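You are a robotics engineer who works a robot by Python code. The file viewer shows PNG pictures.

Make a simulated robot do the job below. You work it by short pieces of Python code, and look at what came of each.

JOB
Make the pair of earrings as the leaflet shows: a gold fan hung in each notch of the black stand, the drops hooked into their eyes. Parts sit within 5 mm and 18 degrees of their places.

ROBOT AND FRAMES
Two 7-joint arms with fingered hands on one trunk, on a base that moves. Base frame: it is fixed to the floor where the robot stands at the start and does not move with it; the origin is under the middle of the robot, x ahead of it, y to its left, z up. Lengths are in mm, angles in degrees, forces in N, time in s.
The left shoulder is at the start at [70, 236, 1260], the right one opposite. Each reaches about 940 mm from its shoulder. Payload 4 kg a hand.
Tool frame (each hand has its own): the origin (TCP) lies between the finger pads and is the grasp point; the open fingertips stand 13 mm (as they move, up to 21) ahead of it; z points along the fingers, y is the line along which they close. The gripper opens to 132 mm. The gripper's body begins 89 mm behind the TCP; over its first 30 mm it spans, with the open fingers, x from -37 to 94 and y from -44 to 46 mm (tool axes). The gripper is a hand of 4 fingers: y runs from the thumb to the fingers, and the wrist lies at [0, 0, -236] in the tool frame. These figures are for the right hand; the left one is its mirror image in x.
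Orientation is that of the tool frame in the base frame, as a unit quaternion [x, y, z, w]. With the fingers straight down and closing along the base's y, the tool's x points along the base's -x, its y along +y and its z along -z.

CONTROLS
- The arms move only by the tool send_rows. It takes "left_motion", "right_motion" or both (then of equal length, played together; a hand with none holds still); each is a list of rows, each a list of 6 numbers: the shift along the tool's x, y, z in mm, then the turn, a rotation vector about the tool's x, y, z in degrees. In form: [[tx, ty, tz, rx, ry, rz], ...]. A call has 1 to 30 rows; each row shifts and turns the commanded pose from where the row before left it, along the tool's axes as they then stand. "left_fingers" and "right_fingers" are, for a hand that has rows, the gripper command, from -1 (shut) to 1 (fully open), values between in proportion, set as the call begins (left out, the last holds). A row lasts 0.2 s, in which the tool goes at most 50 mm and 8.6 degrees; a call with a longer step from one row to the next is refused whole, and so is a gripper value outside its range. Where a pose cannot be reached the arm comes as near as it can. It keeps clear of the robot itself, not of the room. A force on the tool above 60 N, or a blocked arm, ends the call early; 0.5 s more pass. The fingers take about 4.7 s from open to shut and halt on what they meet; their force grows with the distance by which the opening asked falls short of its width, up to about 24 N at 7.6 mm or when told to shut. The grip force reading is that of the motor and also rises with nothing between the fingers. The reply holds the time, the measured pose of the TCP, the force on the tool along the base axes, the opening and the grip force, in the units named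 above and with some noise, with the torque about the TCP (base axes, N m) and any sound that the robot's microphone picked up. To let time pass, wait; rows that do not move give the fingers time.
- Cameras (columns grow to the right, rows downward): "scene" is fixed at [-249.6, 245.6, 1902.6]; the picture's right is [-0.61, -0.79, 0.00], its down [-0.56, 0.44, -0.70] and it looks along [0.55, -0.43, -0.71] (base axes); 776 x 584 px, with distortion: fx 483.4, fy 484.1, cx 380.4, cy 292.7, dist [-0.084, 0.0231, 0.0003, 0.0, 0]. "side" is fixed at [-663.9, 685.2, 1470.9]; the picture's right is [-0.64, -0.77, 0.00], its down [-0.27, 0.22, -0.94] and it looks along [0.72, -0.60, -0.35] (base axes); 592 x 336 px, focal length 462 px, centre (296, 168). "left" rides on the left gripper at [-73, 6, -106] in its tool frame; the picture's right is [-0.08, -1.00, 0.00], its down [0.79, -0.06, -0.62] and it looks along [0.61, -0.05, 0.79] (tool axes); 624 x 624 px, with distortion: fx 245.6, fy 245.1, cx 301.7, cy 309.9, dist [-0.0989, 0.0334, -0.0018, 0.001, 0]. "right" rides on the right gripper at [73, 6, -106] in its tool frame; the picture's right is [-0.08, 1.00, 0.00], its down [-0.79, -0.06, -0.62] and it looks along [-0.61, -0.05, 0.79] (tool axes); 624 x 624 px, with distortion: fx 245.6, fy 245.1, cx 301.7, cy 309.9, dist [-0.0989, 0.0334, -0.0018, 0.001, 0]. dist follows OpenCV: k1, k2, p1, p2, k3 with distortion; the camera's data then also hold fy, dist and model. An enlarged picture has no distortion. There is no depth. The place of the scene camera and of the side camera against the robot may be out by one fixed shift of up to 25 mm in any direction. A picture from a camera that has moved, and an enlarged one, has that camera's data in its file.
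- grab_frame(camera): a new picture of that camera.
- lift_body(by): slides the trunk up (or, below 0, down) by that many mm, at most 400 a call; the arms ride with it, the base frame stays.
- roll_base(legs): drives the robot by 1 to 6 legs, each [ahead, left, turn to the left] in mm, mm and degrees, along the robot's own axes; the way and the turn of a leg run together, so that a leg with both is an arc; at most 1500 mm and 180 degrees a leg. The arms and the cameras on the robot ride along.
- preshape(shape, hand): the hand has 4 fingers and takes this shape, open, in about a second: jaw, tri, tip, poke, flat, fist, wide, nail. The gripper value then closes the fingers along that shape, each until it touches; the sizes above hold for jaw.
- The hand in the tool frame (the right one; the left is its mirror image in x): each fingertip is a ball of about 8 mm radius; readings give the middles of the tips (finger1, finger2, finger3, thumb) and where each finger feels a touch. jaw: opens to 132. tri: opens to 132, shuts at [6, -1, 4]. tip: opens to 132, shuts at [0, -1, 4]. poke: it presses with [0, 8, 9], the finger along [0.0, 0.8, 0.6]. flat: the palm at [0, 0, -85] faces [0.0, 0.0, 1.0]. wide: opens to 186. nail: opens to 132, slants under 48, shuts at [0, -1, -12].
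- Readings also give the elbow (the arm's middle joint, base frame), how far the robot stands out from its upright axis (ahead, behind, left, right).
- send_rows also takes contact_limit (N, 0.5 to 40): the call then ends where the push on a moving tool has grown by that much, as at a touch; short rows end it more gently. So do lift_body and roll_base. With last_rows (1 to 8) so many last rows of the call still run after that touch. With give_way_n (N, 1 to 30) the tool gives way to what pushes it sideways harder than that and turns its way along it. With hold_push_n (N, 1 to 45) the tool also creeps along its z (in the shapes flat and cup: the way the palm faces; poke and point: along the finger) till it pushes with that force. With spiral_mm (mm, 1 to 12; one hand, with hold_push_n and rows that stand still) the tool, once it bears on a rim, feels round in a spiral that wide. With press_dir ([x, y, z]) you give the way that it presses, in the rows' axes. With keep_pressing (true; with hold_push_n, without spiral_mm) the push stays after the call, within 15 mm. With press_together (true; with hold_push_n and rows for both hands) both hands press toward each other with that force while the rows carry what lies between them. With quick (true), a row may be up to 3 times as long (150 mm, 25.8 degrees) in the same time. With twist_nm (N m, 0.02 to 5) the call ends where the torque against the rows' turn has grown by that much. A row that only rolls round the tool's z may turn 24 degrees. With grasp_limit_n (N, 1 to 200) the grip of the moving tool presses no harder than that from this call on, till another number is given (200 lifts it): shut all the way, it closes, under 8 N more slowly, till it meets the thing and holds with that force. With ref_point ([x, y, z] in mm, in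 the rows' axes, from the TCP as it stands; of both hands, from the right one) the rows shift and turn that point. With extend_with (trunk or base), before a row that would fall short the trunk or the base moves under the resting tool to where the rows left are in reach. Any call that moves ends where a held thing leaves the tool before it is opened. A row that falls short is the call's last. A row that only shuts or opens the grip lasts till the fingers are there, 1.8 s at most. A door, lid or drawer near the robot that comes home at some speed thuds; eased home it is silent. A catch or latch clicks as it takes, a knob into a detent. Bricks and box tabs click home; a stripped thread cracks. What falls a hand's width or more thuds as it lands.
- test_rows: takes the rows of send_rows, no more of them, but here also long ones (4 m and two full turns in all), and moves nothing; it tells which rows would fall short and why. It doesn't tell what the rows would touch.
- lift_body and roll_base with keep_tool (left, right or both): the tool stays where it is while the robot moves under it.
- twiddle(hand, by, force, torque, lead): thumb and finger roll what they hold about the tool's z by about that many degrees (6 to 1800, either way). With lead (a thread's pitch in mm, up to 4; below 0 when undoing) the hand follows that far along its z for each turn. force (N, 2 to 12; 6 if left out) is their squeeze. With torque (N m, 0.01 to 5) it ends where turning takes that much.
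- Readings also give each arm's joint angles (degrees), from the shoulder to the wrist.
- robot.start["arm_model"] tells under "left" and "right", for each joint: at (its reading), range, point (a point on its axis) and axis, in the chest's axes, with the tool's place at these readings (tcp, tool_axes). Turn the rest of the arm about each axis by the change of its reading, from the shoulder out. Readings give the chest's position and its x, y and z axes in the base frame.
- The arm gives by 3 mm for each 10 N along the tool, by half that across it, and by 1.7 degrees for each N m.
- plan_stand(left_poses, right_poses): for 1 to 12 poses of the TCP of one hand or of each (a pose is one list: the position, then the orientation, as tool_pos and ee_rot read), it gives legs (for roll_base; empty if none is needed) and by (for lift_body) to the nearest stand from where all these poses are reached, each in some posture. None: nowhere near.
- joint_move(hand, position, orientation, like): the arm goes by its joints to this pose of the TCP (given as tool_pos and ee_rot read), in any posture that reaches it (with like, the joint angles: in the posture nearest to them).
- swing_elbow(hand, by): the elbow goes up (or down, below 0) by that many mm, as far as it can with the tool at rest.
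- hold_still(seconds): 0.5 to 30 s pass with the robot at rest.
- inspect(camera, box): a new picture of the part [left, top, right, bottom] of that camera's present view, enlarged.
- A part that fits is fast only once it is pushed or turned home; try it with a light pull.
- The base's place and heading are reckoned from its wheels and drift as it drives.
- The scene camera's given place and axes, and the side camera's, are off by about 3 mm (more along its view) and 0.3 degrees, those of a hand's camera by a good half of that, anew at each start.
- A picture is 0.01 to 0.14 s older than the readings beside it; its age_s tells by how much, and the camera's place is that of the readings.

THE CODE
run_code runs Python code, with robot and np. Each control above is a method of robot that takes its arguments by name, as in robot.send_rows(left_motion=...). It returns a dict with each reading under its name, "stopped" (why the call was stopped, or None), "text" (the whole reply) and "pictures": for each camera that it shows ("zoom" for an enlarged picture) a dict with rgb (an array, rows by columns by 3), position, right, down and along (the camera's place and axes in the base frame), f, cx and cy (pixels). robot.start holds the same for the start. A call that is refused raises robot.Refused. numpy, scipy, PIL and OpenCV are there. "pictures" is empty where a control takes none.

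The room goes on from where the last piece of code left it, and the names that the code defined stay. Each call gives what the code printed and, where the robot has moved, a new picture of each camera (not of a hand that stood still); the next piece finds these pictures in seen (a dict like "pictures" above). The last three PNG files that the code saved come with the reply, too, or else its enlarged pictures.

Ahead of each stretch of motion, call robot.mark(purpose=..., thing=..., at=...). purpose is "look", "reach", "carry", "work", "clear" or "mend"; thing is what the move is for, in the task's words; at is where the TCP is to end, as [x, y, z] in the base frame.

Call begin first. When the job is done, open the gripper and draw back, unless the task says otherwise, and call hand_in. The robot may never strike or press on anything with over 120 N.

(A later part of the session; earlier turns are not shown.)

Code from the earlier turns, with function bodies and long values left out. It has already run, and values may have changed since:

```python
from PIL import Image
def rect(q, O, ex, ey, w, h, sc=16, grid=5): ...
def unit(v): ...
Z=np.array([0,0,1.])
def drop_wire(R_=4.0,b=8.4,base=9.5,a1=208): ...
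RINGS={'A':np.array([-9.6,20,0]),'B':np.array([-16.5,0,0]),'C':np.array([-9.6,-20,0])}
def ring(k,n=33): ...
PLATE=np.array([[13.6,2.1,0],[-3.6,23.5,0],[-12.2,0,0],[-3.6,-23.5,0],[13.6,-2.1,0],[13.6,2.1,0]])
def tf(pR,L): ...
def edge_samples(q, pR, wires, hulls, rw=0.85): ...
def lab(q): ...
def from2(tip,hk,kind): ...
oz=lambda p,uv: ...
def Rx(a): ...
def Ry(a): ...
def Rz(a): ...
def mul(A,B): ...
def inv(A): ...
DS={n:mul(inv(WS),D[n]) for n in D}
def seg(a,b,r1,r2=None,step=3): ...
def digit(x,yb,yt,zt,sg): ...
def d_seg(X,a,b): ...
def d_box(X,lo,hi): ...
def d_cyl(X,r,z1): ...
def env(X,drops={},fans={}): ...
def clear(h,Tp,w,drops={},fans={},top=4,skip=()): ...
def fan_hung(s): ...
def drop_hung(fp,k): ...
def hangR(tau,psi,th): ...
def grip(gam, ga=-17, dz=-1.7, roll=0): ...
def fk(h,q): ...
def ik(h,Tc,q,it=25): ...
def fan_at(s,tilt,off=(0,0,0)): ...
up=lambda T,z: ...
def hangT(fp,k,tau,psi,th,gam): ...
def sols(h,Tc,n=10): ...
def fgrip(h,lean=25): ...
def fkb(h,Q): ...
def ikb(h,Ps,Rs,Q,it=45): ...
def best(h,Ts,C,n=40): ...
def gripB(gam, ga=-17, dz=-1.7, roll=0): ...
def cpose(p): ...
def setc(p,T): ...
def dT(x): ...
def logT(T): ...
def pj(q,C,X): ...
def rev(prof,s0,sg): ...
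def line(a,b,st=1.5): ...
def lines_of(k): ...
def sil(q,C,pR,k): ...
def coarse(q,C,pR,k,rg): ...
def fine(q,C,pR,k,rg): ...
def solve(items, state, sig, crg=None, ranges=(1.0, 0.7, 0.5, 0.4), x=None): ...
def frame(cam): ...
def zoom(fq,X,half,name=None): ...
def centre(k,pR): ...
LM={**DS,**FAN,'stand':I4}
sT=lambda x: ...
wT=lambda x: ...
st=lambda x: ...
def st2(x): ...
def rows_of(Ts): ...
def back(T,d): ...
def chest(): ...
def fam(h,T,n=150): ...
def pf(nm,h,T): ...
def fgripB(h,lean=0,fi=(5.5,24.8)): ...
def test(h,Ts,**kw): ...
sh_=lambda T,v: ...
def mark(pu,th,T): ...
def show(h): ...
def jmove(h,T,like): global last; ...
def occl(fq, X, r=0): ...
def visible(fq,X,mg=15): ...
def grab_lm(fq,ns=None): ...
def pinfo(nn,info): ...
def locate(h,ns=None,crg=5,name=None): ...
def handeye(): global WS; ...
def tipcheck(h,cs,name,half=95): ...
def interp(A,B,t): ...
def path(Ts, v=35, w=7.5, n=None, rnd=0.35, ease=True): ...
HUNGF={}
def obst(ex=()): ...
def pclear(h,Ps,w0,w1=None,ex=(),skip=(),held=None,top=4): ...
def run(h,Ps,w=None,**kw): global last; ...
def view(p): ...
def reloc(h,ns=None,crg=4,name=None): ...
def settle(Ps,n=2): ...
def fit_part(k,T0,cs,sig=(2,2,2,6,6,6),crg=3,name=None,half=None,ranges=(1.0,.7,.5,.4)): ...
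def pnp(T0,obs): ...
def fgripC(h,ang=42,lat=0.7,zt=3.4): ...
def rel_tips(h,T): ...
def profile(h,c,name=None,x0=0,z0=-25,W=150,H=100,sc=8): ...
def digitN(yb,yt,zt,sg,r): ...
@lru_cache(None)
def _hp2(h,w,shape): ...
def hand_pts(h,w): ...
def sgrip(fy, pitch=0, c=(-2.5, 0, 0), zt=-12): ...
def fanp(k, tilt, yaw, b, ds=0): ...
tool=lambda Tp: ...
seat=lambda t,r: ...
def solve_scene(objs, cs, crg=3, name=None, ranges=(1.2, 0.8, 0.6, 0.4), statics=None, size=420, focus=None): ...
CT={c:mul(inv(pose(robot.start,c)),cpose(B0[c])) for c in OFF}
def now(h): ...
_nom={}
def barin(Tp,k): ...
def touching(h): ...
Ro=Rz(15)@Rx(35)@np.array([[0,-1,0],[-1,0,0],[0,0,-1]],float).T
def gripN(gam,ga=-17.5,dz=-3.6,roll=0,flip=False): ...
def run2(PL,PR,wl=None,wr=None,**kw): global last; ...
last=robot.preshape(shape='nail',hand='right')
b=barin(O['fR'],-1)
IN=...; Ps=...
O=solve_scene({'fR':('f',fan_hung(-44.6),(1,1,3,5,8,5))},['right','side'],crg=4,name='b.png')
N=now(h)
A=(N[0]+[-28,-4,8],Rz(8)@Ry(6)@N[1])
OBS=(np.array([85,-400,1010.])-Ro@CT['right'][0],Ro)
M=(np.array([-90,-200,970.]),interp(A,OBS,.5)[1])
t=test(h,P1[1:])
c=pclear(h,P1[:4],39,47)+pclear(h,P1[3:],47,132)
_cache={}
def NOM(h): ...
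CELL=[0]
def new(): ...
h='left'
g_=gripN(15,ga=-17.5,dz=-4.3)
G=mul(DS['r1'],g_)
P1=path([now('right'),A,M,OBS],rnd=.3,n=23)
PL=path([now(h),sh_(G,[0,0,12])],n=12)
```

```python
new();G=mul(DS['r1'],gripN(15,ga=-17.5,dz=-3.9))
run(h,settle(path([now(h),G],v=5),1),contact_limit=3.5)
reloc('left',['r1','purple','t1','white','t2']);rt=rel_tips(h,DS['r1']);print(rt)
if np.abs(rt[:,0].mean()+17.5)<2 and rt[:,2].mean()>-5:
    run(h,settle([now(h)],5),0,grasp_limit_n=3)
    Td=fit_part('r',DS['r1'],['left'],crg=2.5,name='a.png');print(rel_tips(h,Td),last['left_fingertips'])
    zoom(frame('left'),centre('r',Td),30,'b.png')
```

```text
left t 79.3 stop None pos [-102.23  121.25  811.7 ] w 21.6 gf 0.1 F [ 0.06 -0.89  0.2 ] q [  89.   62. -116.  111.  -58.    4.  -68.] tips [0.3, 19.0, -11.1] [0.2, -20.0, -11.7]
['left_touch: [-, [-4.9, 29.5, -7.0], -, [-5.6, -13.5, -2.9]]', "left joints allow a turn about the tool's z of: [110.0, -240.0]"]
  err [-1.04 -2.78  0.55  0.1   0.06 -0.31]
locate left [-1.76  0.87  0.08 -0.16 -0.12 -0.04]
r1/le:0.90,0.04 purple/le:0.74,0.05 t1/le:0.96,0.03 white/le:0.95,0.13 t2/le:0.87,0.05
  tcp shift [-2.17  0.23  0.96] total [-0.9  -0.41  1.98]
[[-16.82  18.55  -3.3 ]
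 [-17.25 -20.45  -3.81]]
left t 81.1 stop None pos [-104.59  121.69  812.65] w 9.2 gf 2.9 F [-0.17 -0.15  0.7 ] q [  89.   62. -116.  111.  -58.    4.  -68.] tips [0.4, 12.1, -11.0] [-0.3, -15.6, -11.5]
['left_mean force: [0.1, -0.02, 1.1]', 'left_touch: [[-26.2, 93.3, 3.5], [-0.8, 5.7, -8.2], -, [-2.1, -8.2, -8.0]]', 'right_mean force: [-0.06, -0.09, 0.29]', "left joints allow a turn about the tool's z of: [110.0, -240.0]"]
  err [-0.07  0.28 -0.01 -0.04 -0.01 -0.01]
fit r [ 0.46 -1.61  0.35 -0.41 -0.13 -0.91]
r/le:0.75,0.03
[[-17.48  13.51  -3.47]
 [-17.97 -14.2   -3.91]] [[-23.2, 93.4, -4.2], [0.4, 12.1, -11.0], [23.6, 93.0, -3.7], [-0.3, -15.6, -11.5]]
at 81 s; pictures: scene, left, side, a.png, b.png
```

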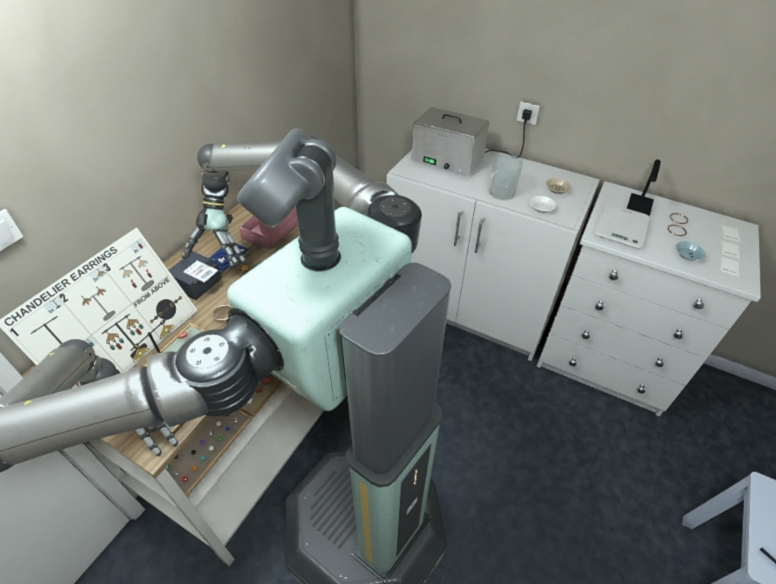

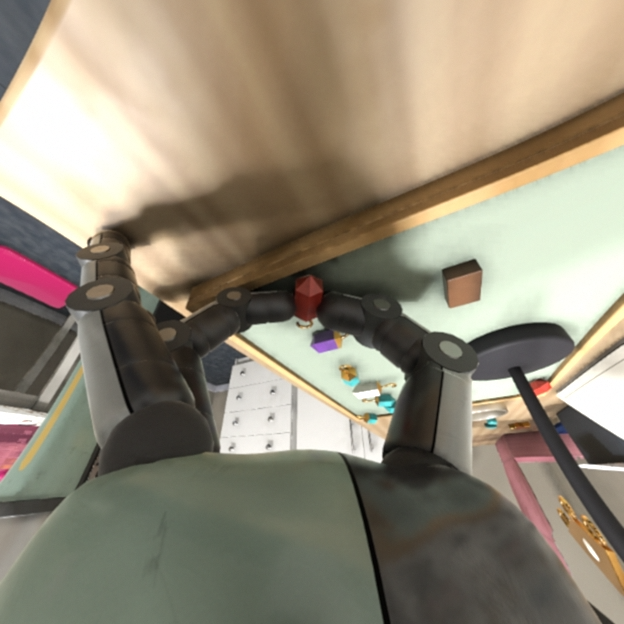

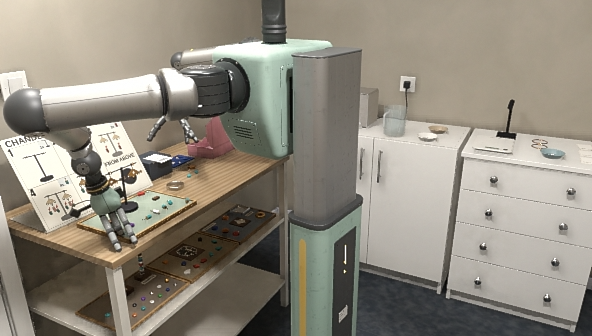

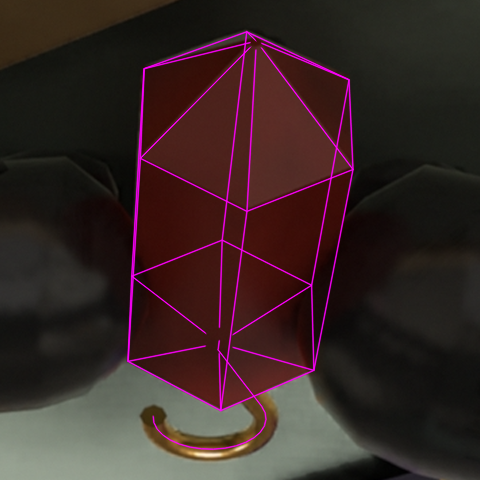

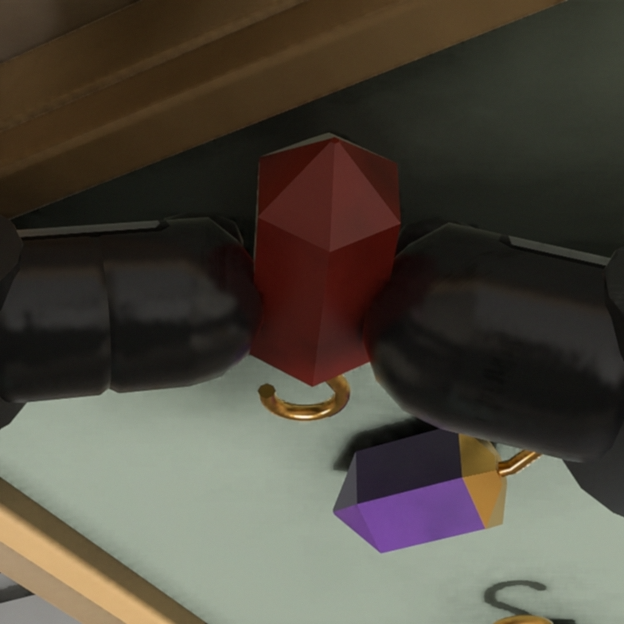

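```python
new();IN=mul(inv(now(h)),Td);LM.pop('r1');kind='r'
O=solve_scene({n:('f',fan_hung(s),(1,1,1,3,3,3)) for n,s in (('fL',44.8),('fR',-44.6))},['right','side','scene'],crg=2,name='a.png',statics=['r2','t2','t3','t4','white','t1'])
HUNGF.update(O);print([barin(O['fL'],1),barin(O['fR'],-1)])
def wirept(fp,k):
    c=tf(fp,RINGS[k]);n=fp[1][:,2];dn=unit(-Z+n*n[2]);return c+4.6*dn
def dropp(fp,k,ori,w,dd=0):
    R=hangR(*ori);return wirept(fp,k)-R@[w[0],w[1],dd],R
DW=np.vstack([seg(a,b,0,step=.4)[:,:3] for a,b in zip(drop_wire()[:-1],drop_wire()[1:])])
def dclear(Tp,fp,kind):
    X=tf(mul(inv(fp),Tp),DW);m=1e9
    for k in 'ABC':
        Y=X-RINGS[k];m=min(m,(np.hypot(np.hypot(Y[:,0],Y[:,1])-4.6,Y[:,2])-1.7).min())
        m=min(m,d_box(tf(mul(inv(Tp),fp),ring(k)),[-30,-6,-6],[-10,6,6]).min()-.85)
    pl=np.max([(X-PLATE[i])@unit(np.cross(PLATE[i+1]-PLATE[i],Z)) for i in range(5)],0)
    return round(float(min(m,(np.hypot(np.maximum(pl,0),np.maximum(np.abs(X[:,2])-1.3,0))-.85).min())),1)
def scan(fp,k,oris,ex=()):
    for ori in oris:
        t=np.radians(ori[0]);upv=np.array([np.cos(t),np.sin(t)]);ws=[np.array([-4.6,3.0])+upv*(8.3-np.array([-4.6,3.0])@upv),(-4.6,3.0),(-2.4,0.7),(0,0)]
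        Ts=[dropp(fp,k,ori,w) for w in ws]
        print(ori,[dclear(T,fp,kind) for T in Ts],pclear(h,[tool(T) for T in Ts],11,top=2,ex=ex),'rel',pclear(h,[tool(dropp(fp,k,ori,(2,1)))],20,top=1,ex=ex))
scan(HUNGF['fR'],'B',[(t,p,th) for t in (40,50,60,70) for p in (0,10,20) for th in (0,8)])
```

```text
r2/ri:1.00,0.05 t2/ri:0.92,0.05 t3/ri:0.97,0.05 t4/ri:0.78,0.04 white/ri:0.96,0.18 t1/ri:0.79,0.06 stand/ri:0.56,0.06 stand/ri:0.62,0.08 stand/ri:0.19,0.08 stand/si:0.81,0.05 stand/si:0.72,0.05 stand/si:0.18,0.08 stand/sc:0.67,0.05 stand/sc:0.68,0.05 stand/sc:0.47,0.05 fL/ri:0.82,0.06 fR/ri:0.87,0.05 fL/si:0.63,0.05 fR/si:0.88,0.06 fL/sc:0.93,0.05 fR/sc:0.92,0.03
  right [ 1.26 -0.53 -3.82  0.16 -0.46  0.25] total [0.44 0.82 1.32]
  fL [-0.07  0.31 -0.35 -0.93  0.18 -0.04]
  fR [ 0.04  0.02 -0.11 -0.2   1.73  0.03]
[('bar at u,n', array([28.8 ,  0.15]), 'ds', np.float64(0.3), 'yaw', np.float64(-0.9)), ('bar at u,n', array([28.76,  0.44]), 'ds', np.float64(0.03), 'yaw', np.float64(-0.2))]
(40, 0, 0) [4.1, 2.8, 1.8, 2.3] [(-19.7, 'cam', 'table', 0), (-17.1, 'cam', 'floor', 1)] rel [(-17.1, 'cam', 'floor', 0)]
(40, 0, 8) [4.1, 2.7, 1.8, 2.0] [(-15.4, 'cam', 'floor', 0), (-10.8, 'palm', 'fL', 2)] rel [(-9.3, 'cam', 'floor', 0)]
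(40, 10, 0) [4.1, 2.7, 1.8, 2.2] [(-22.7, 'wrist', 'rim', 0), (-20.2, 'wrist', 'floor', 0)] rel [(-18.1, 'wrist', 'rim', 0)]
(40, 10, 8) [4.1, 2.7, 1.7, 2.0] [(-15.4, 'cam', 'floor', 0), (-8.9, 'cam', 't1', 0)] rel [(-9.3, 'cam', 'floor', 0)]
(40, 20, 0) [4.1, 2.5, 1.8, 2.0] [(-27.9, 'wrist', 'rim', 0), (-24.9, 'wrist', 'floor', 0)] rel [(-21.8, 'wrist', 'rim', 0)]
(40, 20, 8) [4.0, 2.7, 1.7, 1.7] [(-15.4, 'cam', 'floor', 0), (-14.5, 'cam', 't1', 0)] rel [(-14.5, 'cam', 't1', 0)]
(50, 0, 0) [4.3, 2.8, 1.8, 2.3] [(-13.4, 'cam', 'floor', 0), (-7.9, 'wrist', 'rim', 0)] rel [(-7.2, 'cam', 'floor', 0)]
(50, 0, 8) [4.2, 2.7, 1.8, 2.0] [(-10.7, 'palm', 'fL', 1), (-2.9, 'thumb', 'post', 3)] rel [(-5.8, 'palm', 'fL', 0)]
(50, 10, 0) [4.2, 2.7, 1.8, 2.2] [(-15.1, 'wrist', 'rim', 0), (-14.9, 'cam', 't1', 3)] rel [(-14.2, 'cam', 't1', 0)]
(50, 10, 8) [4.2, 2.7, 1.8, 2.0] [(-9.7, 'thumb', 'post', 3), (-9.0, 'cam', 't1', 0)] rel [(-9.7, 'thumb', 'post', 0)]
(50, 20, 0) [4.2, 2.5, 1.8, 2.0] [(-18.2, 'wrist', 'rim', 0), (-15.2, 'wrist', 'floor', 0)] rel [(-12.9, 'thumb', 'post', 0)]
(50, 20, 8) [4.1, 2.7, 1.7, 1.7] [(-13.7, 'thumb', 'post', 2), (-11.7, 'cam', 't1', 0)] rel [(-12.0, 'thumb', 'post', 0)]
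(60, 0, 0) [4.3, 2.8, 1.8, 2.3] [(-14.0, 'thumb', 'post', 3), (-5.5, 'thumb', 'foot', 0)] rel [(-14.5, 'thumb', 'post', 0)]
(60, 0, 8) [4.2, 2.7, 1.8, 2.0] [(-11.9, 'thumb', 'post', 3), (-10.2, 'palm', 'fL', 1)] rel [(-12.0, 'thumb', 'post', 0)]
(60, 10, 0) [4.2, 2.8, 1.8, 2.2] [(-13.0, 'thumb', 'post', 0), (-7.9, 'cam', 't1', 0)] rel [(-8.8, 'thumb', 'post', 0)]
(60, 10, 8) [4.2, 2.7, 1.8, 2.0] [(-14.2, 'thumb', 'post', 1), (0.5, 'thumb', 'foot', 0)] rel [(-9.3, 'thumb', 'post', 0)]
(60, 20, 0) [4.2, 2.5, 1.8, 2.0] [(-7.8, 'thumb', 'post', 0), (-6.9, 'wrist', 'rim', 0)] rel [(-2.5, 'thumb', 'post', 0)]
(60, 20, 8) [4.1, 2.7, 1.8, 1.7] [(-7.7, 'thumb', 'post', 1), (0.5, 'thumb', 'foot', 0)] rel [(-1.8, 'thumb', 'post', 0)]
(70, 0, 0) [4.3, 2.8, 1.8, 2.3] [(-10.5, 'thumb', 'post', 0), (-5.2, 'thumb', 'foot', 0)] rel [(-5.5, 'thumb', 'post', 0)]
(70, 0, 8) [4.3, 2.7, 1.8, 2.0] [(-13.0, 'thumb', 'post', 0), (-8.0, 'palm', 'fL', 1)] rel [(-6.5, 'thumb', 'post', 0)]
(70, 10, 0) [4.3, 2.8, 1.8, 2.2] [(-5.2, 'thumb', 'foot', 0), (-4.1, 'thumb', 'post', 0)] rel [(-0.8, 'thumb', 'foot', 0)]
(70, 10, 8) [4.3, 2.7, 1.8, 2.0] [(-5.3, 'thumb', 'post', 1), (0.8, 'thumb', 'foot', 0)] rel [(1.2, 'thumb', 'post', 0)]
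(70, 20, 0) [4.3, 2.6, 1.8, 2.0] [(-5.2, 'thumb', 'foot', 0), (2.4, 'thumb', 'post', 0)] rel [(-0.8, 'thumb', 'foot', 0)]
(70, 20, 8) [4.2, 2.7, 1.8, 1.8] [(0.8, 'thumb', 'foot', 0), (2.4, 'thumb', 'post', 0)] rel [(5.4, 'thumb', 'foot', 0)]
at 81 s; pictures: a.png
```

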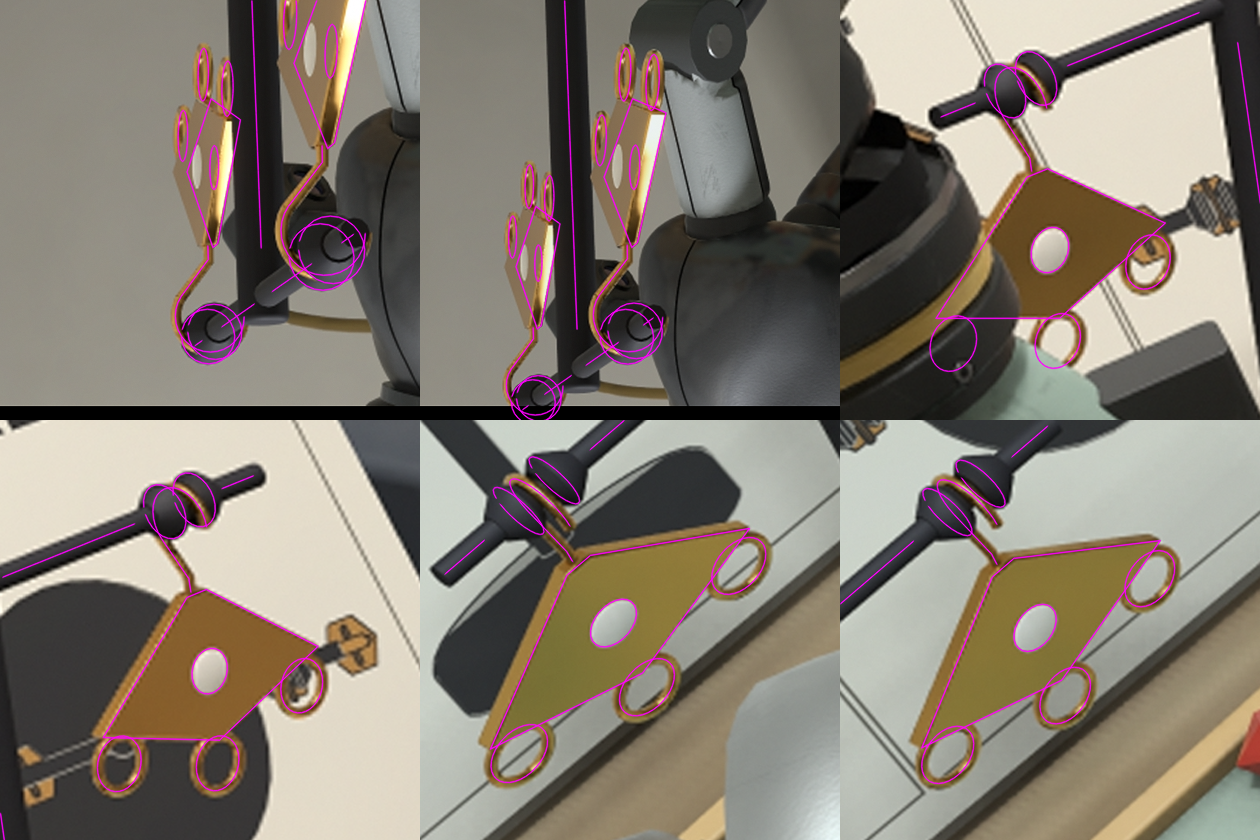

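```python
scan(HUNGF['fR'],'B',[(t,p,th) for t in (65,72,80,88) for p in (10,18,26) for th in (15,)])
pf('h',h,tool(dropp(HUNGF['fR'],'B',(76,20,15),(0,0))))
```

```text
(65, 10, 15) [4.1, 2.7, 1.7, 1.6] [(-9.7, 'thumb', 'post', 1), (2.2, 'palm', 'fL', 1)] rel [(-3.7, 'thumb', 'post', 0)]
(65, 18, 15) [4.1, 2.7, 1.7, 1.4] [(-3.5, 'thumb', 'post', 1), (6.7, 'thumb', 'foot', 0)] rel [(2.4, 'thumb', 'post', 0)]
(65, 26, 15) [4.0, 2.7, 1.7, 1.2] [(2.4, 'thumb', 'post', 1), (6.7, 'thumb', 'foot', 0)] rel [(8.3, 'thumb', 'post', 0)]
(72, 10, 15) [4.2, 2.7, 1.7, 1.6] [(-3.0, 'thumb', 'post', 0), (5.6, 'palm', 'fL', 1)] rel [(3.2, 'thumb', 'post', 0)]
(72, 18, 15) [4.1, 2.7, 1.7, 1.4] [(3.1, 'thumb', 'post', 0), (6.8, 'finger', 'fR', 1)] rel [(9.3, 'thumb', 'post', 0)]
(72, 26, 15) [4.0, 2.7, 1.7, 1.3] [(6.2, 'finger', 'fR', 1), (7.3, 'thumb', 'foot', 0)] rel [(12.1, 'thumb', 'foot', 0)]
(80, 10, 15) [4.3, 2.7, 1.7, 1.6] [(4.4, 'thumb', 'post', 0), (5.2, 'spare', 'fR', 0)] rel [(11.0, 'thumb', 'post', 0)]
(80, 18, 15) [4.2, 2.7, 1.8, 1.5] [(5.1, 'spare', 'fR', 0), (5.7, 'finger', 'fR', 1)] rel [(12.7, 'finger', 'fR', 0)]
(80, 26, 15) [4.1, 2.6, 1.8, 1.5] [(5.0, 'finger', 'fR', 1), (5.0, 'spare', 'fR', 0)] rel [(11.5, 'finger', 'fR', 0)]
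(88, 10, 15) [4.4, 2.7, 1.8, 1.6] [(-0.4, 'spare', 'post', 0), (1.0, 'spare', 'bar', 0)] rel [(8.4, 'finger', 'fR', 0)]
(88, 18, 15) [4.3, 2.7, 1.8, 1.6] [(2.4, 'finger', 'fR', 1), (3.6, 'spare', 'bar', 0)] rel [(8.5, 'finger', 'fR', 0)]
(88, 26, 15) [4.2, 2.6, 1.8, 1.7] [(2.5, 'finger', 'fR', 1), (4.6, 'spare', 'bar', 0)] rel [(8.7, 'finger', 'fR', 0)]
h left
    32 [  48.   63. -100.  112.   28.    1.   37.] [-281.  401. 1132.]
    31 [ -9.  37. -13. 113. -27.   1.  13.] [-439.  329.  975.]
    31 [ 12.  59. -52. 113.   6.   3.  27.] [-355.  400. 1066.]
at 81 s; pictures: none, as the robot has not moved
```

```python
def wps(fp,k,ori):
    t=np.radians(ori[0]);upv=np.array([np.cos(t),np.sin(t)]);w=np.array([-4.8,2.8]);under=w+upv*(8.3-w@upv)
    Tu=dropp(fp,k,ori,under);return sh_(Tu,[-20,0,0]),Tu,dropp(fp,k,ori,w)
def wirein(Td,fp,k):
    X=tf(mul(inv(Td),fp),ring(k,361));W=tf(fp,ring(k,361));low=W[:,2]<tf(fp,RINGS[k])[2];i=np.argmin(np.abs(X[:,2])+100*~low)
    return 'wire a,h',X[i,:2],'bottom a,h,d',tf(inv(Td),wirept(fp,k)),'tip in ring',tf(mul(inv(fp),Td),[0,4,0])-RINGS[k],'clear',dclear(Td,fp,kind)
def look(fn,k,name='a.png',cs=('left','right','side','scene'),crg=3,extra={}):
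    global IN,Td
    new()
    O=solve_scene({'held':(kind,mul(now(h),IN),(2,2,2,3,3,3)),fn:('f',HUNGF[fn],(1,1,1,3,3,3)),**extra},list(cs),crg=crg,name=name,focus=['held'])
    Td=O['held'];HUNGF[fn]=O[fn];I2=mul(inv(now(h)),Td);print('in-hand change',logT(mul(inv(IN),I2)));IN=I2
    w=wirein(Td,HUNGF[fn],k);print(w);return w
fn,k,ori='fR','B',(79,12,12)
Tpre,Tu,Tm1=wps(HUNGF[fn],k,ori);new();N=now(h)
M=sh_(interp(N,tool(Tpre),.55),[-35,0,12])
Ps=path([N,sh_(N,[0,0,22]),M,sh_(tool(Tpre),[-22,0,3]),tool(Tpre)],v=28,w=7.5);c=pclear(h,Ps[2:],11,held=(kind,IN));t=test(h,Ps[1:]+[tool(Tu),tool(Tm1)]);print(len(Ps),c,t)
if c[0][0]>3 and t.startswith('every'):
    mark('carry','red drop',tool(dropp(HUNGF[fn],k,ori,(2,1))));run(h,settle(Ps,3));look(fn,k,crg=5)
```

```text
23 [(6.7, 'thumb', 'foot', 20), (10.7, 'part', 'fR', 20), (16.9, 'part', 'purple', 2), (17.5, 'spare', 'table', 0)] every row is in reach
left t 86.2 stop None pos [-31.29 -51.89 890.86] w 8.1 gf 3.2 F [-0.42 -0.47 -0.1 ] q [ 41.  65. -92. 109.  22.  13.  38.] tips [-0.5, 10.5, -11.1] [-0.1, -14.0, -12.8]
['left_mean force: [0.09, -0.03, -0.21]', 'left_touch: [-, [0.4, 5.2, -5.4], -, [1.6, -7.0, -7.1]]', 'right_mean force: [0.2, 0.12, 0.0]', "left joints allow a turn about the tool's z of: [220.0, -140.0]"]
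  err [-2.77 -1.23 -0.45  0.08 -0.08 -0.1 ]
t2/le:0.75,0.05 t3/le:0.94,0.03 r2/le:0.95,0.08 stand/le:0.14,0.06 stand/le:0.34,0.05 stand/le:0.21,0.08 t1/ri:0.62,0.1 t2/ri:0.91,0.06 t3/ri:0.99,0.03 t4/ri:0.78,0.03 r2/ri:0.98,0.03 purple/ri:0.84,0.06 white/ri:0.96,0.15 stand/ri:0.58,0.08 stand/ri:0.66,0.08 stand/ri:0.20,0.08 stand/si:0.63,0.05 stand/si:0.61,0.06 stand/si:0.02,0.09 stand/sc:0.61,0.05 stand/sc:0.64,0.05 stand/sc:0.41,0.04 held/le:0.60,0.05 fR/le:0.65,0.05 held/ri:0.52,0.07 fR/ri:0.87,0.06
  left [ 1.36  0.95  0.71  0.06 -0.51  0.1 ] total [1.29 0.47 2.19]
  right [-0.   -0.18  0.09 -0.01 -0.02  0.02] total [0.53 0.77 1.51]
  held [ 0.7  -0.23 -1.87 -1.21  6.94  0.92]
  fR [ 0.05  0.01 -0.07 -0.04 -0.18  0.13]
in-hand change [-1.05 -0.12 -2.39 -1.18  6.74  0.45]
('wire a,h', array([19.65, 10.6 ]), 'bottom a,h,d', array([17.23,  7.25,  9.15]), 'tip in ring', array([-10.54,   4.49,  18.33]), 'clear', 15.2)
at 86 s; pictures: scene, left, side, a.png
```

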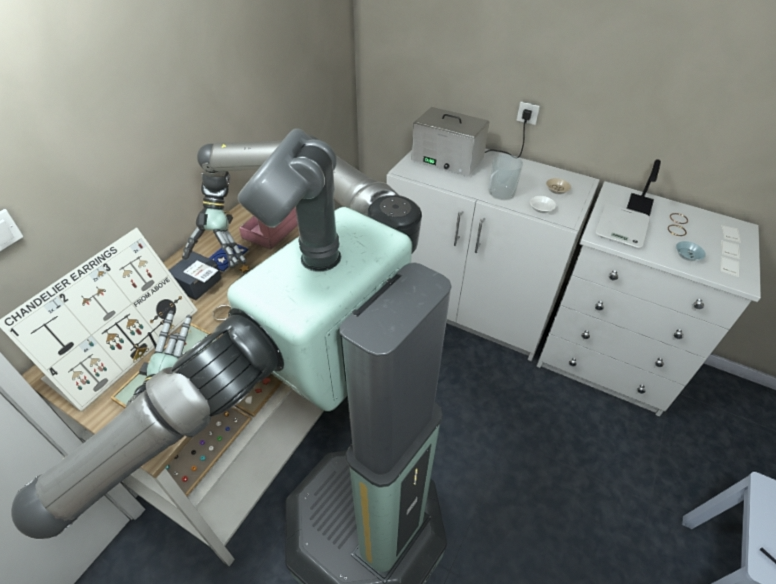

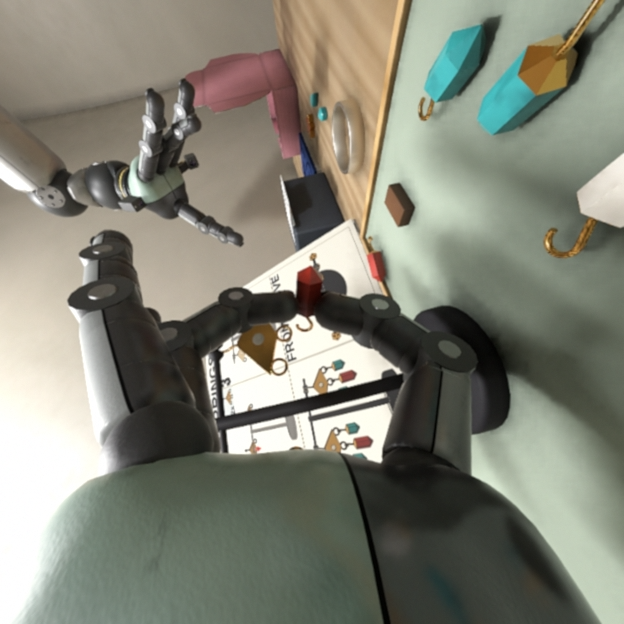

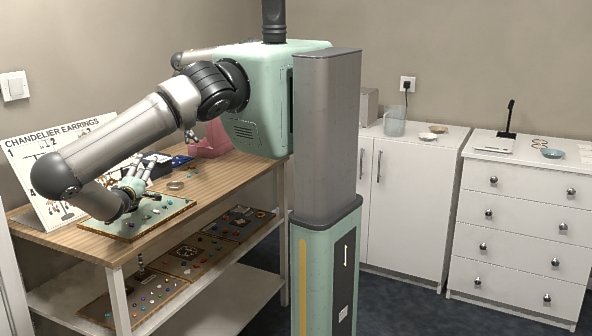

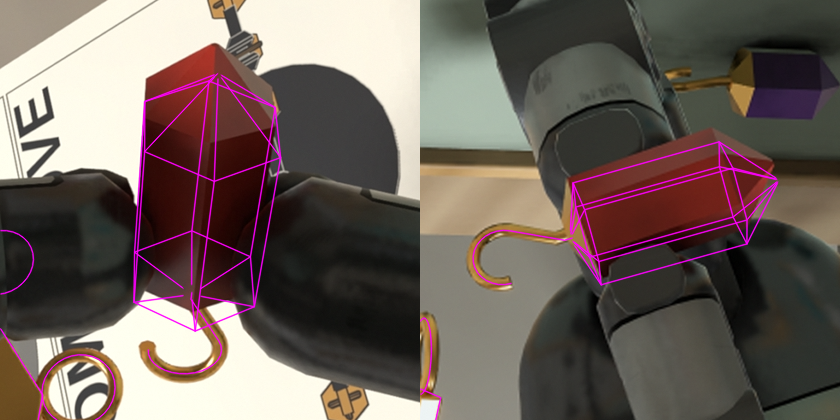

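```python
new()
def piv(T,gam,dz=0): 
    C_=(np.array([-17.5,0,0]),np.eye(3));return mul(T,mul(mul(C_,dT([0,0,dz,0,gam,0])),inv(C_)))
Td=fit_part('r',piv(Td,8,1.5),['left','right'],sig=(3,3,3,15,15,15),crg=2,name='a.png',ranges=(2,1.5,1,.7,.5,.4))
print(rel_tips(h,Td),tf(mul(inv(Td),now(h)),[[0.4, 5.2, -5.4],[1.6, -7.0, -7.1]]),logT(mul(inv(Td),now(h))))
zoom(frame('right'),centre('r',Td),30,'b.png');
```

```text
fit r [ 0.16  0.08  1.31  3.11 -0.79  0.44]
r/le:0.80,0.03 r/ri:0.85,0.03
[[-16.55  11.82  -6.03]
 [-16.17 -12.72  -6.99]] [[-15.51   6.69  -0.19]
 [-14.34  -5.55  -1.55]] [-15.77   1.66   5.37  -1.74   1.41   0.04]
at 86 s; pictures: a.png, b.png
```

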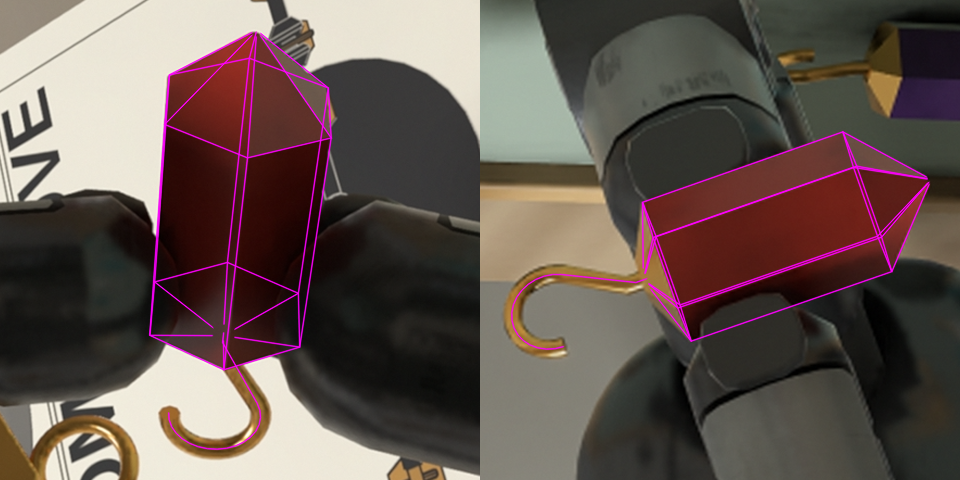

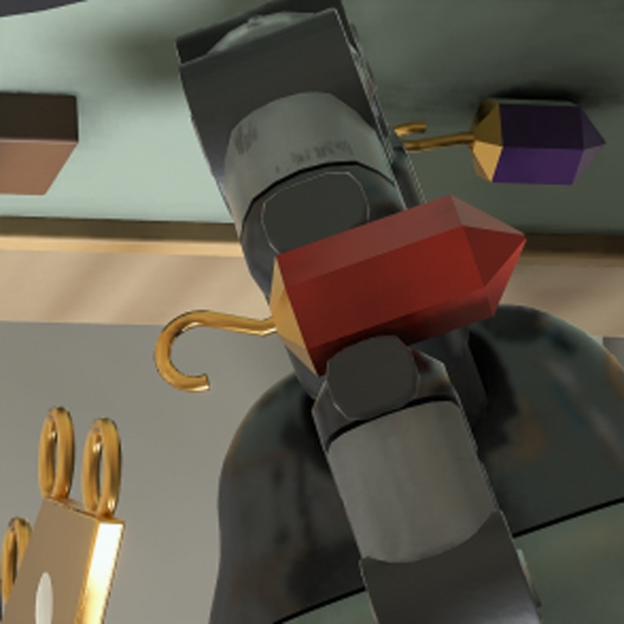

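```python
IN=mul(inv(now(h)),Td)
def dropR(fp,k,R,w,dd=0):
    c=tf(fp,RINGS[k]);n=fp[1][:,2];dn=unit(np.cross(n,R[:,2]));dn=dn if dn[2]<0 else -dn
    return c+4.6*dn-R@[w[0],w[1],dd],R
def wpsR(fp,k,R):
    Tm=dropR(fp,k,R,(-4.6,2.0));top=tf(Tm,DW)[:,2].max();bot=wirept(fp,k)[2]
    Tu=sh_(Tm,[0,0,bot-1.7-3.0-top]);return sh_(Tu,[-20,0,0]),Tu,Tm,dropR(fp,k,R,(-2.6,0.6)),dropR(fp,k,R,(0.3,0))
R=Td[1];print(R[:,0],R[:,1])
Wp=wpsR(HUNGF[fn],k,R)
for T in Wp: print(T[0],dclear(T,HUNGF[fn],kind),[dclear(sh_(T,[0,d,0]),HUNGF[fn],kind) for d in (-2,-1,1,2)],[dclear(sh_(T,[0,0,d]),HUNGF[fn],kind) for d in (-1.5,1.5)],pclear(h,[tool(T)],8,top=2))
print(Td[0])
```

```text
[0.89 0.39 0.25] [-0.15 -0.27  0.95]
[-16.01 -41.38 895.12] 12.7 [12.5, 12.6, 12.9, 13.2] [13.4, 12.1] [(6.2, 'thumb', 'foot', 0), (18.3, 'spare', 'fR', 0)]
[  3.99 -41.38 895.12] 4.6 [4.4, 4.5, 4.8, 5.1] [5.9, 3.5] [(4.3, 'thumb', 'post', 0), (4.9, 'spare', 'fR', 0)]
[  3.99 -41.38 903.08] 1.9 [1.8, 1.8, 2.0, 2.0] [2.2, 0.5] [(4.3, 'thumb', 'post', 0), (5.3, 'finger', 'fR', 0)]
[  2.01 -42.54 903.91] 1.6 [1.5, 1.5, 1.3, 0.6] [1.2, 0.2] [(6.5, 'thumb', 'post', 0), (7.3, 'finger', 'fR', 0)]
[ -0.65 -43.84 903.76] 1.5 [0.6, 1.5, 1.1, 0.4] [0.7, 0.8] [(9.4, 'thumb', 'post', 0), (10.0, 'finger', 'fR', 0)]
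[-17.88 -39.67 894.58]
at 86 s; pictures: none, as the robot has not moved
```

```python
def wpsR(fp,k,R):
    Tm=dropR(fp,k,R,(-4.6,2.8));top=tf(Tm,DW)[:,2].max();bot=wirept(fp,k)[2]
    Tu=sh_(Tm,[0,0,bot-1.7-3.0-top]);return sh_(Tu,[-20,0,0]),Tu,Tm,dropR(fp,k,R,(-2.6,1.1)),dropR(fp,k,R,(0.6,0))
Wp=wpsR(HUNGF[fn],k,R);new()
Ps=path([now(h),tool(Wp[1]),tool(Wp[2])],v=4.5,rnd=.3);print(len(Ps),[dclear(mul(T,IN),HUNGF[fn],kind) for T in Ps])
run(h,settle(Ps,2));w=look(fn,k,cs=('left','right'))
def closeup(fn,k,name='b.png'):
    X=wirept(HUNGF[fn],k);ims=[]
    for c in ('right','left'):
        q=zoom(frame(c),X,22);v=unit(X-q['position']);ex=unit(np.cross(v,Z));ims.append(rect(q,X,ex,np.cross(ex,v),44,44,14,grid=0))
    Image.fromarray(np.hstack(ims)).save(name)
closeup(fn,k)
```

```text
9 [15.0, 13.2, 9.7, 6.4, 4.1, 3.4, 2.8, 2.2, 2.4]
left t 88.3 stop None pos [ -6.59 -53.44 900.97] w 8.1 gf 3.6 F [-0.26 -0.11  0.7 ] q [ 43.  64. -91. 108.  20.  14.  40.] tips [-0.5, 10.5, -11.1] [-0.1, -14.0, -12.8]
['left_mean force: [0.34, -0.17, -0.01]', 'left_touch: [-, [0.8, 5.7, -6.0], -, [2.4, -7.2, -7.6]]', 'right_mean force: [0.56, 0.16, 0.0]', "left joints allow a turn about the tool's z of: [220.0, -140.0]"]
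  err [1.15 1.95 1.09 0.11 0.05 0.14]
r2/le:0.95,0.04 stand/le:0.12,0.05 stand/le:0.27,0.05 stand/le:0.17,0.06 t1/ri:0.78,0.08 t2/ri:0.91,0.05 t3/ri:0.98,0.05 t4/ri:0.78,0.03 r2/ri:0.99,0.03 purple/ri:0.87,0.05 white/ri:0.95,0.18 stand/ri:0.60,0.07 stand/ri:0.65,0.09 stand/ri:0.19,0.07 held/le:0.79,0.03 fR/le:0.62,0.07 held/ri:0.88,0.03 fR/ri:0.89,0.05
  left [-1.11  0.63 -0.73 -0.16  0.06 -0.11] total [0.99 1.24 3.58]
  right [ 0.1   0.02  0.    0.01  0.   -0.02] total [0.52 0.67 1.45]
  held [-0.83 -0.58 -0.89 -0.46  0.1  -0.14]
  fR [-0.   -0.05 -0.01 -0.07  0.08  0.03]
in-hand change [ 0.13 -0.02  0.05 -0.32  0.2  -0.03]
('wire a,h', array([-4.99,  1.39]), 'bottom a,h,d', array([-5.36,  1.55,  0.77]), 'tip in ring', array([-0.68,  2.14, -3.92]), 'clear', 1.1)
at 88 s; pictures: scene, left, side, a.png, b.png
```

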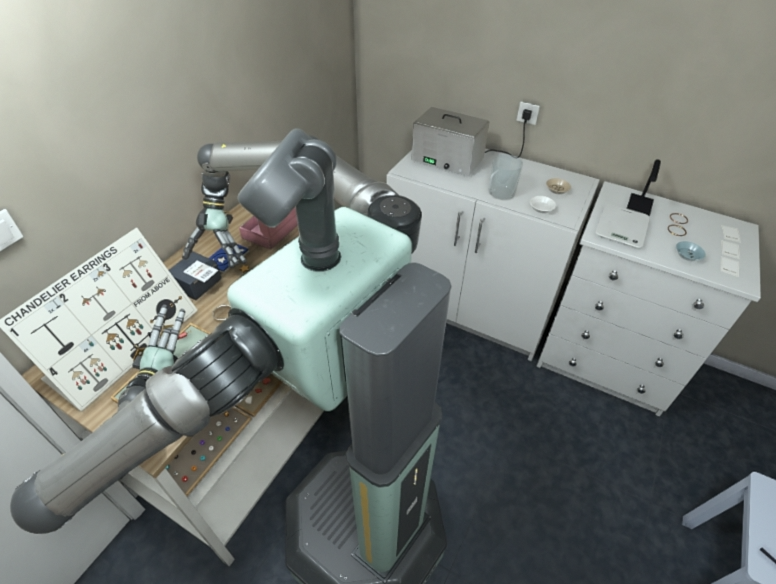

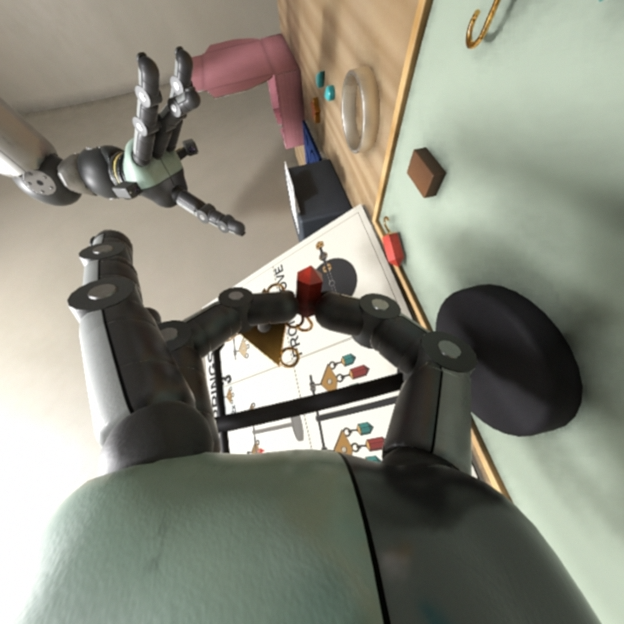

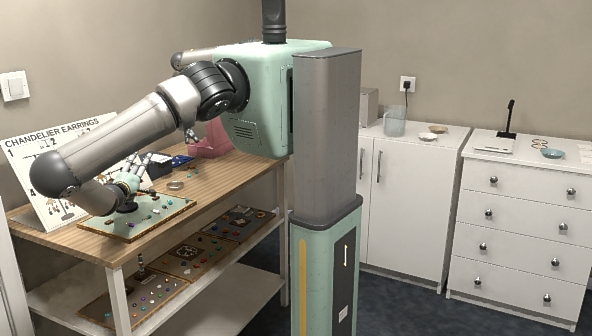

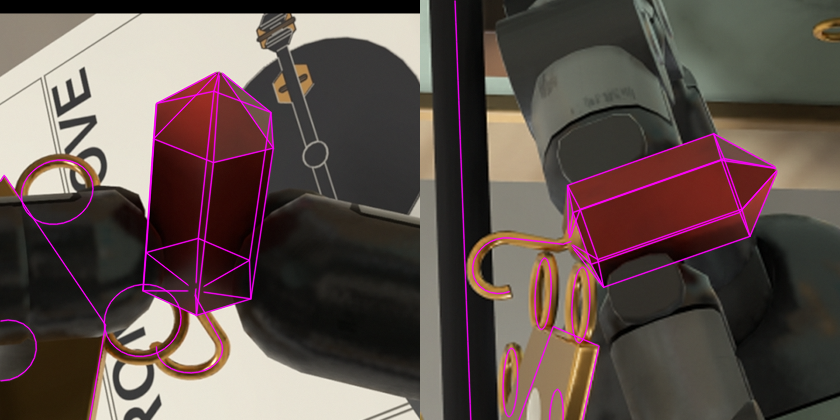

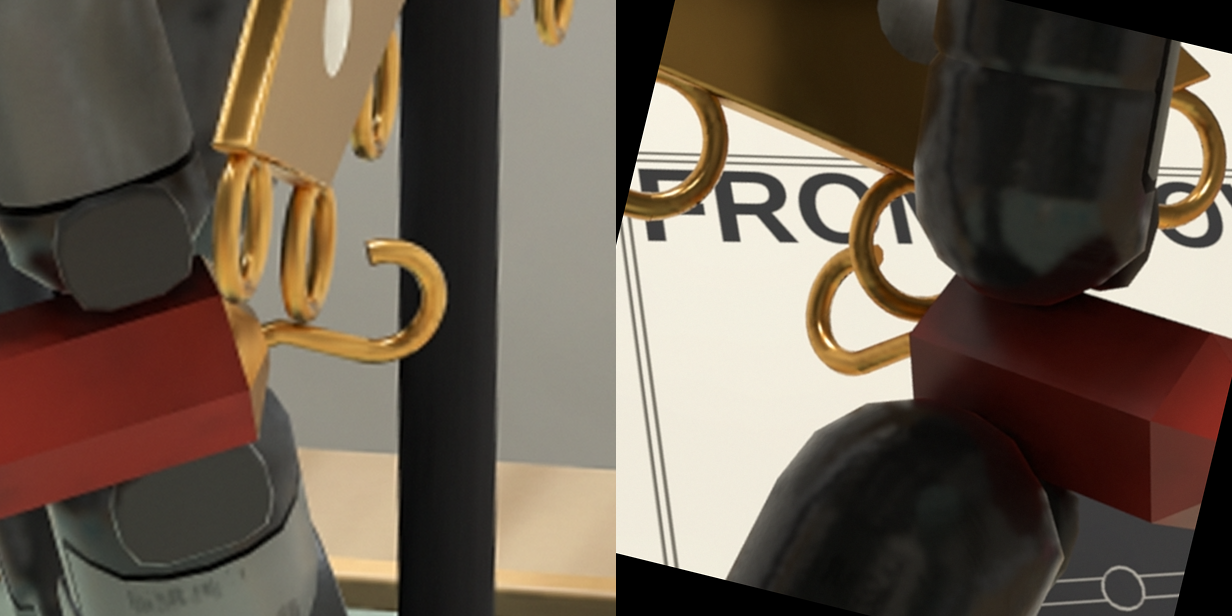

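```python
new();R=Td[1];Wp=wpsR(HUNGF[fn],k,R);R2=Ry(-6)@R
Ts=sh_(dropR(HUNGF[fn],k,R2,(2.1,0.7)),[-1.0,0,0])
Ps=path([now(h),tool(Wp[3]),tool(Ts)],v=2.2,w=2);print(len(Ps),[dclear(mul(T,IN),HUNGF[fn],kind) for T in Ps],pclear(h,Ps[-1:],24))
run(h,settle(Ps,1));w=look(fn,k,cs=('left','right'));closeup(fn,k)
```

```text
7 [1.1, 1.5, 1.7, 1.4, 0.3, -0.6, -1.0] [(6.4, 'thumb', 'post', 0), (7.5, 'thumb', 'foot', 0), (15.6, 'finger', 'fR', 0), (17.2, 'spare', 'fR', 0)]
left t 90.1 stop None pos [-15.67 -54.42 897.  ] w 8.1 gf 2.6 F [-0.08  0.58  0.5 ] q [ 40.  63. -91. 107.  24.  15.  34.] tips [-0.5, 10.5, -11.1] [-0.1, -14.0, -12.8]
['left_touch: [-, [-0.1, 5.6, -6.9], -, [-1.8, -7.2, -6.9]]', "left joints allow a turn about the tool's z of: [210.0, -140.0]"]
  err [-0.51 -0.9  -1.77 -0.06  0.05  0.17]
r2/le:0.96,0.09 stand/le:0.13,0.06 stand/le:0.35,0.03 stand/le:0.17,0.05 t1/ri:0.78,0.08 t2/ri:0.91,0.05 t3/ri:0.99,0.03 t4/ri:0.77,0.05 r2/ri:0.99,0.03 purple/ri:0.91,0.06 white/ri:0.96,0.17 stand/ri:0.59,0.08 stand/ri:0.65,0.08 stand/ri:0.20,0.08 held/le:0.77,0.03 fR/le:0.67,0.05 held/ri:0.83,0.03 fR/ri:0.89,0.06
  left [ 0.98 -0.49  0.5   0.11  0.12  0.11] total [1.88 1.82 2.5 ]
  right [ 0.06 -0.04 -0.05  0.    0.01 -0.  ] total [0.55 0.61 1.36]
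  held [1.08 0.48 0.94 0.75 1.   0.47]
  fR [ 0.09  0.21  0.96  0.35  1.51 -0.32]
in-hand change [ 0.22  0.3  -0.1   0.58  0.95  0.54]
('wire a,h', array([1.54, 1.15]), 'bottom a,h,d', array([1.03, 1.34, 1.02]), 'tip in ring', array([-2.47, -0.29,  2.14]), 'clear', 0.1)
at 90 s; pictures: scene, left, side, a.png, b.png
```

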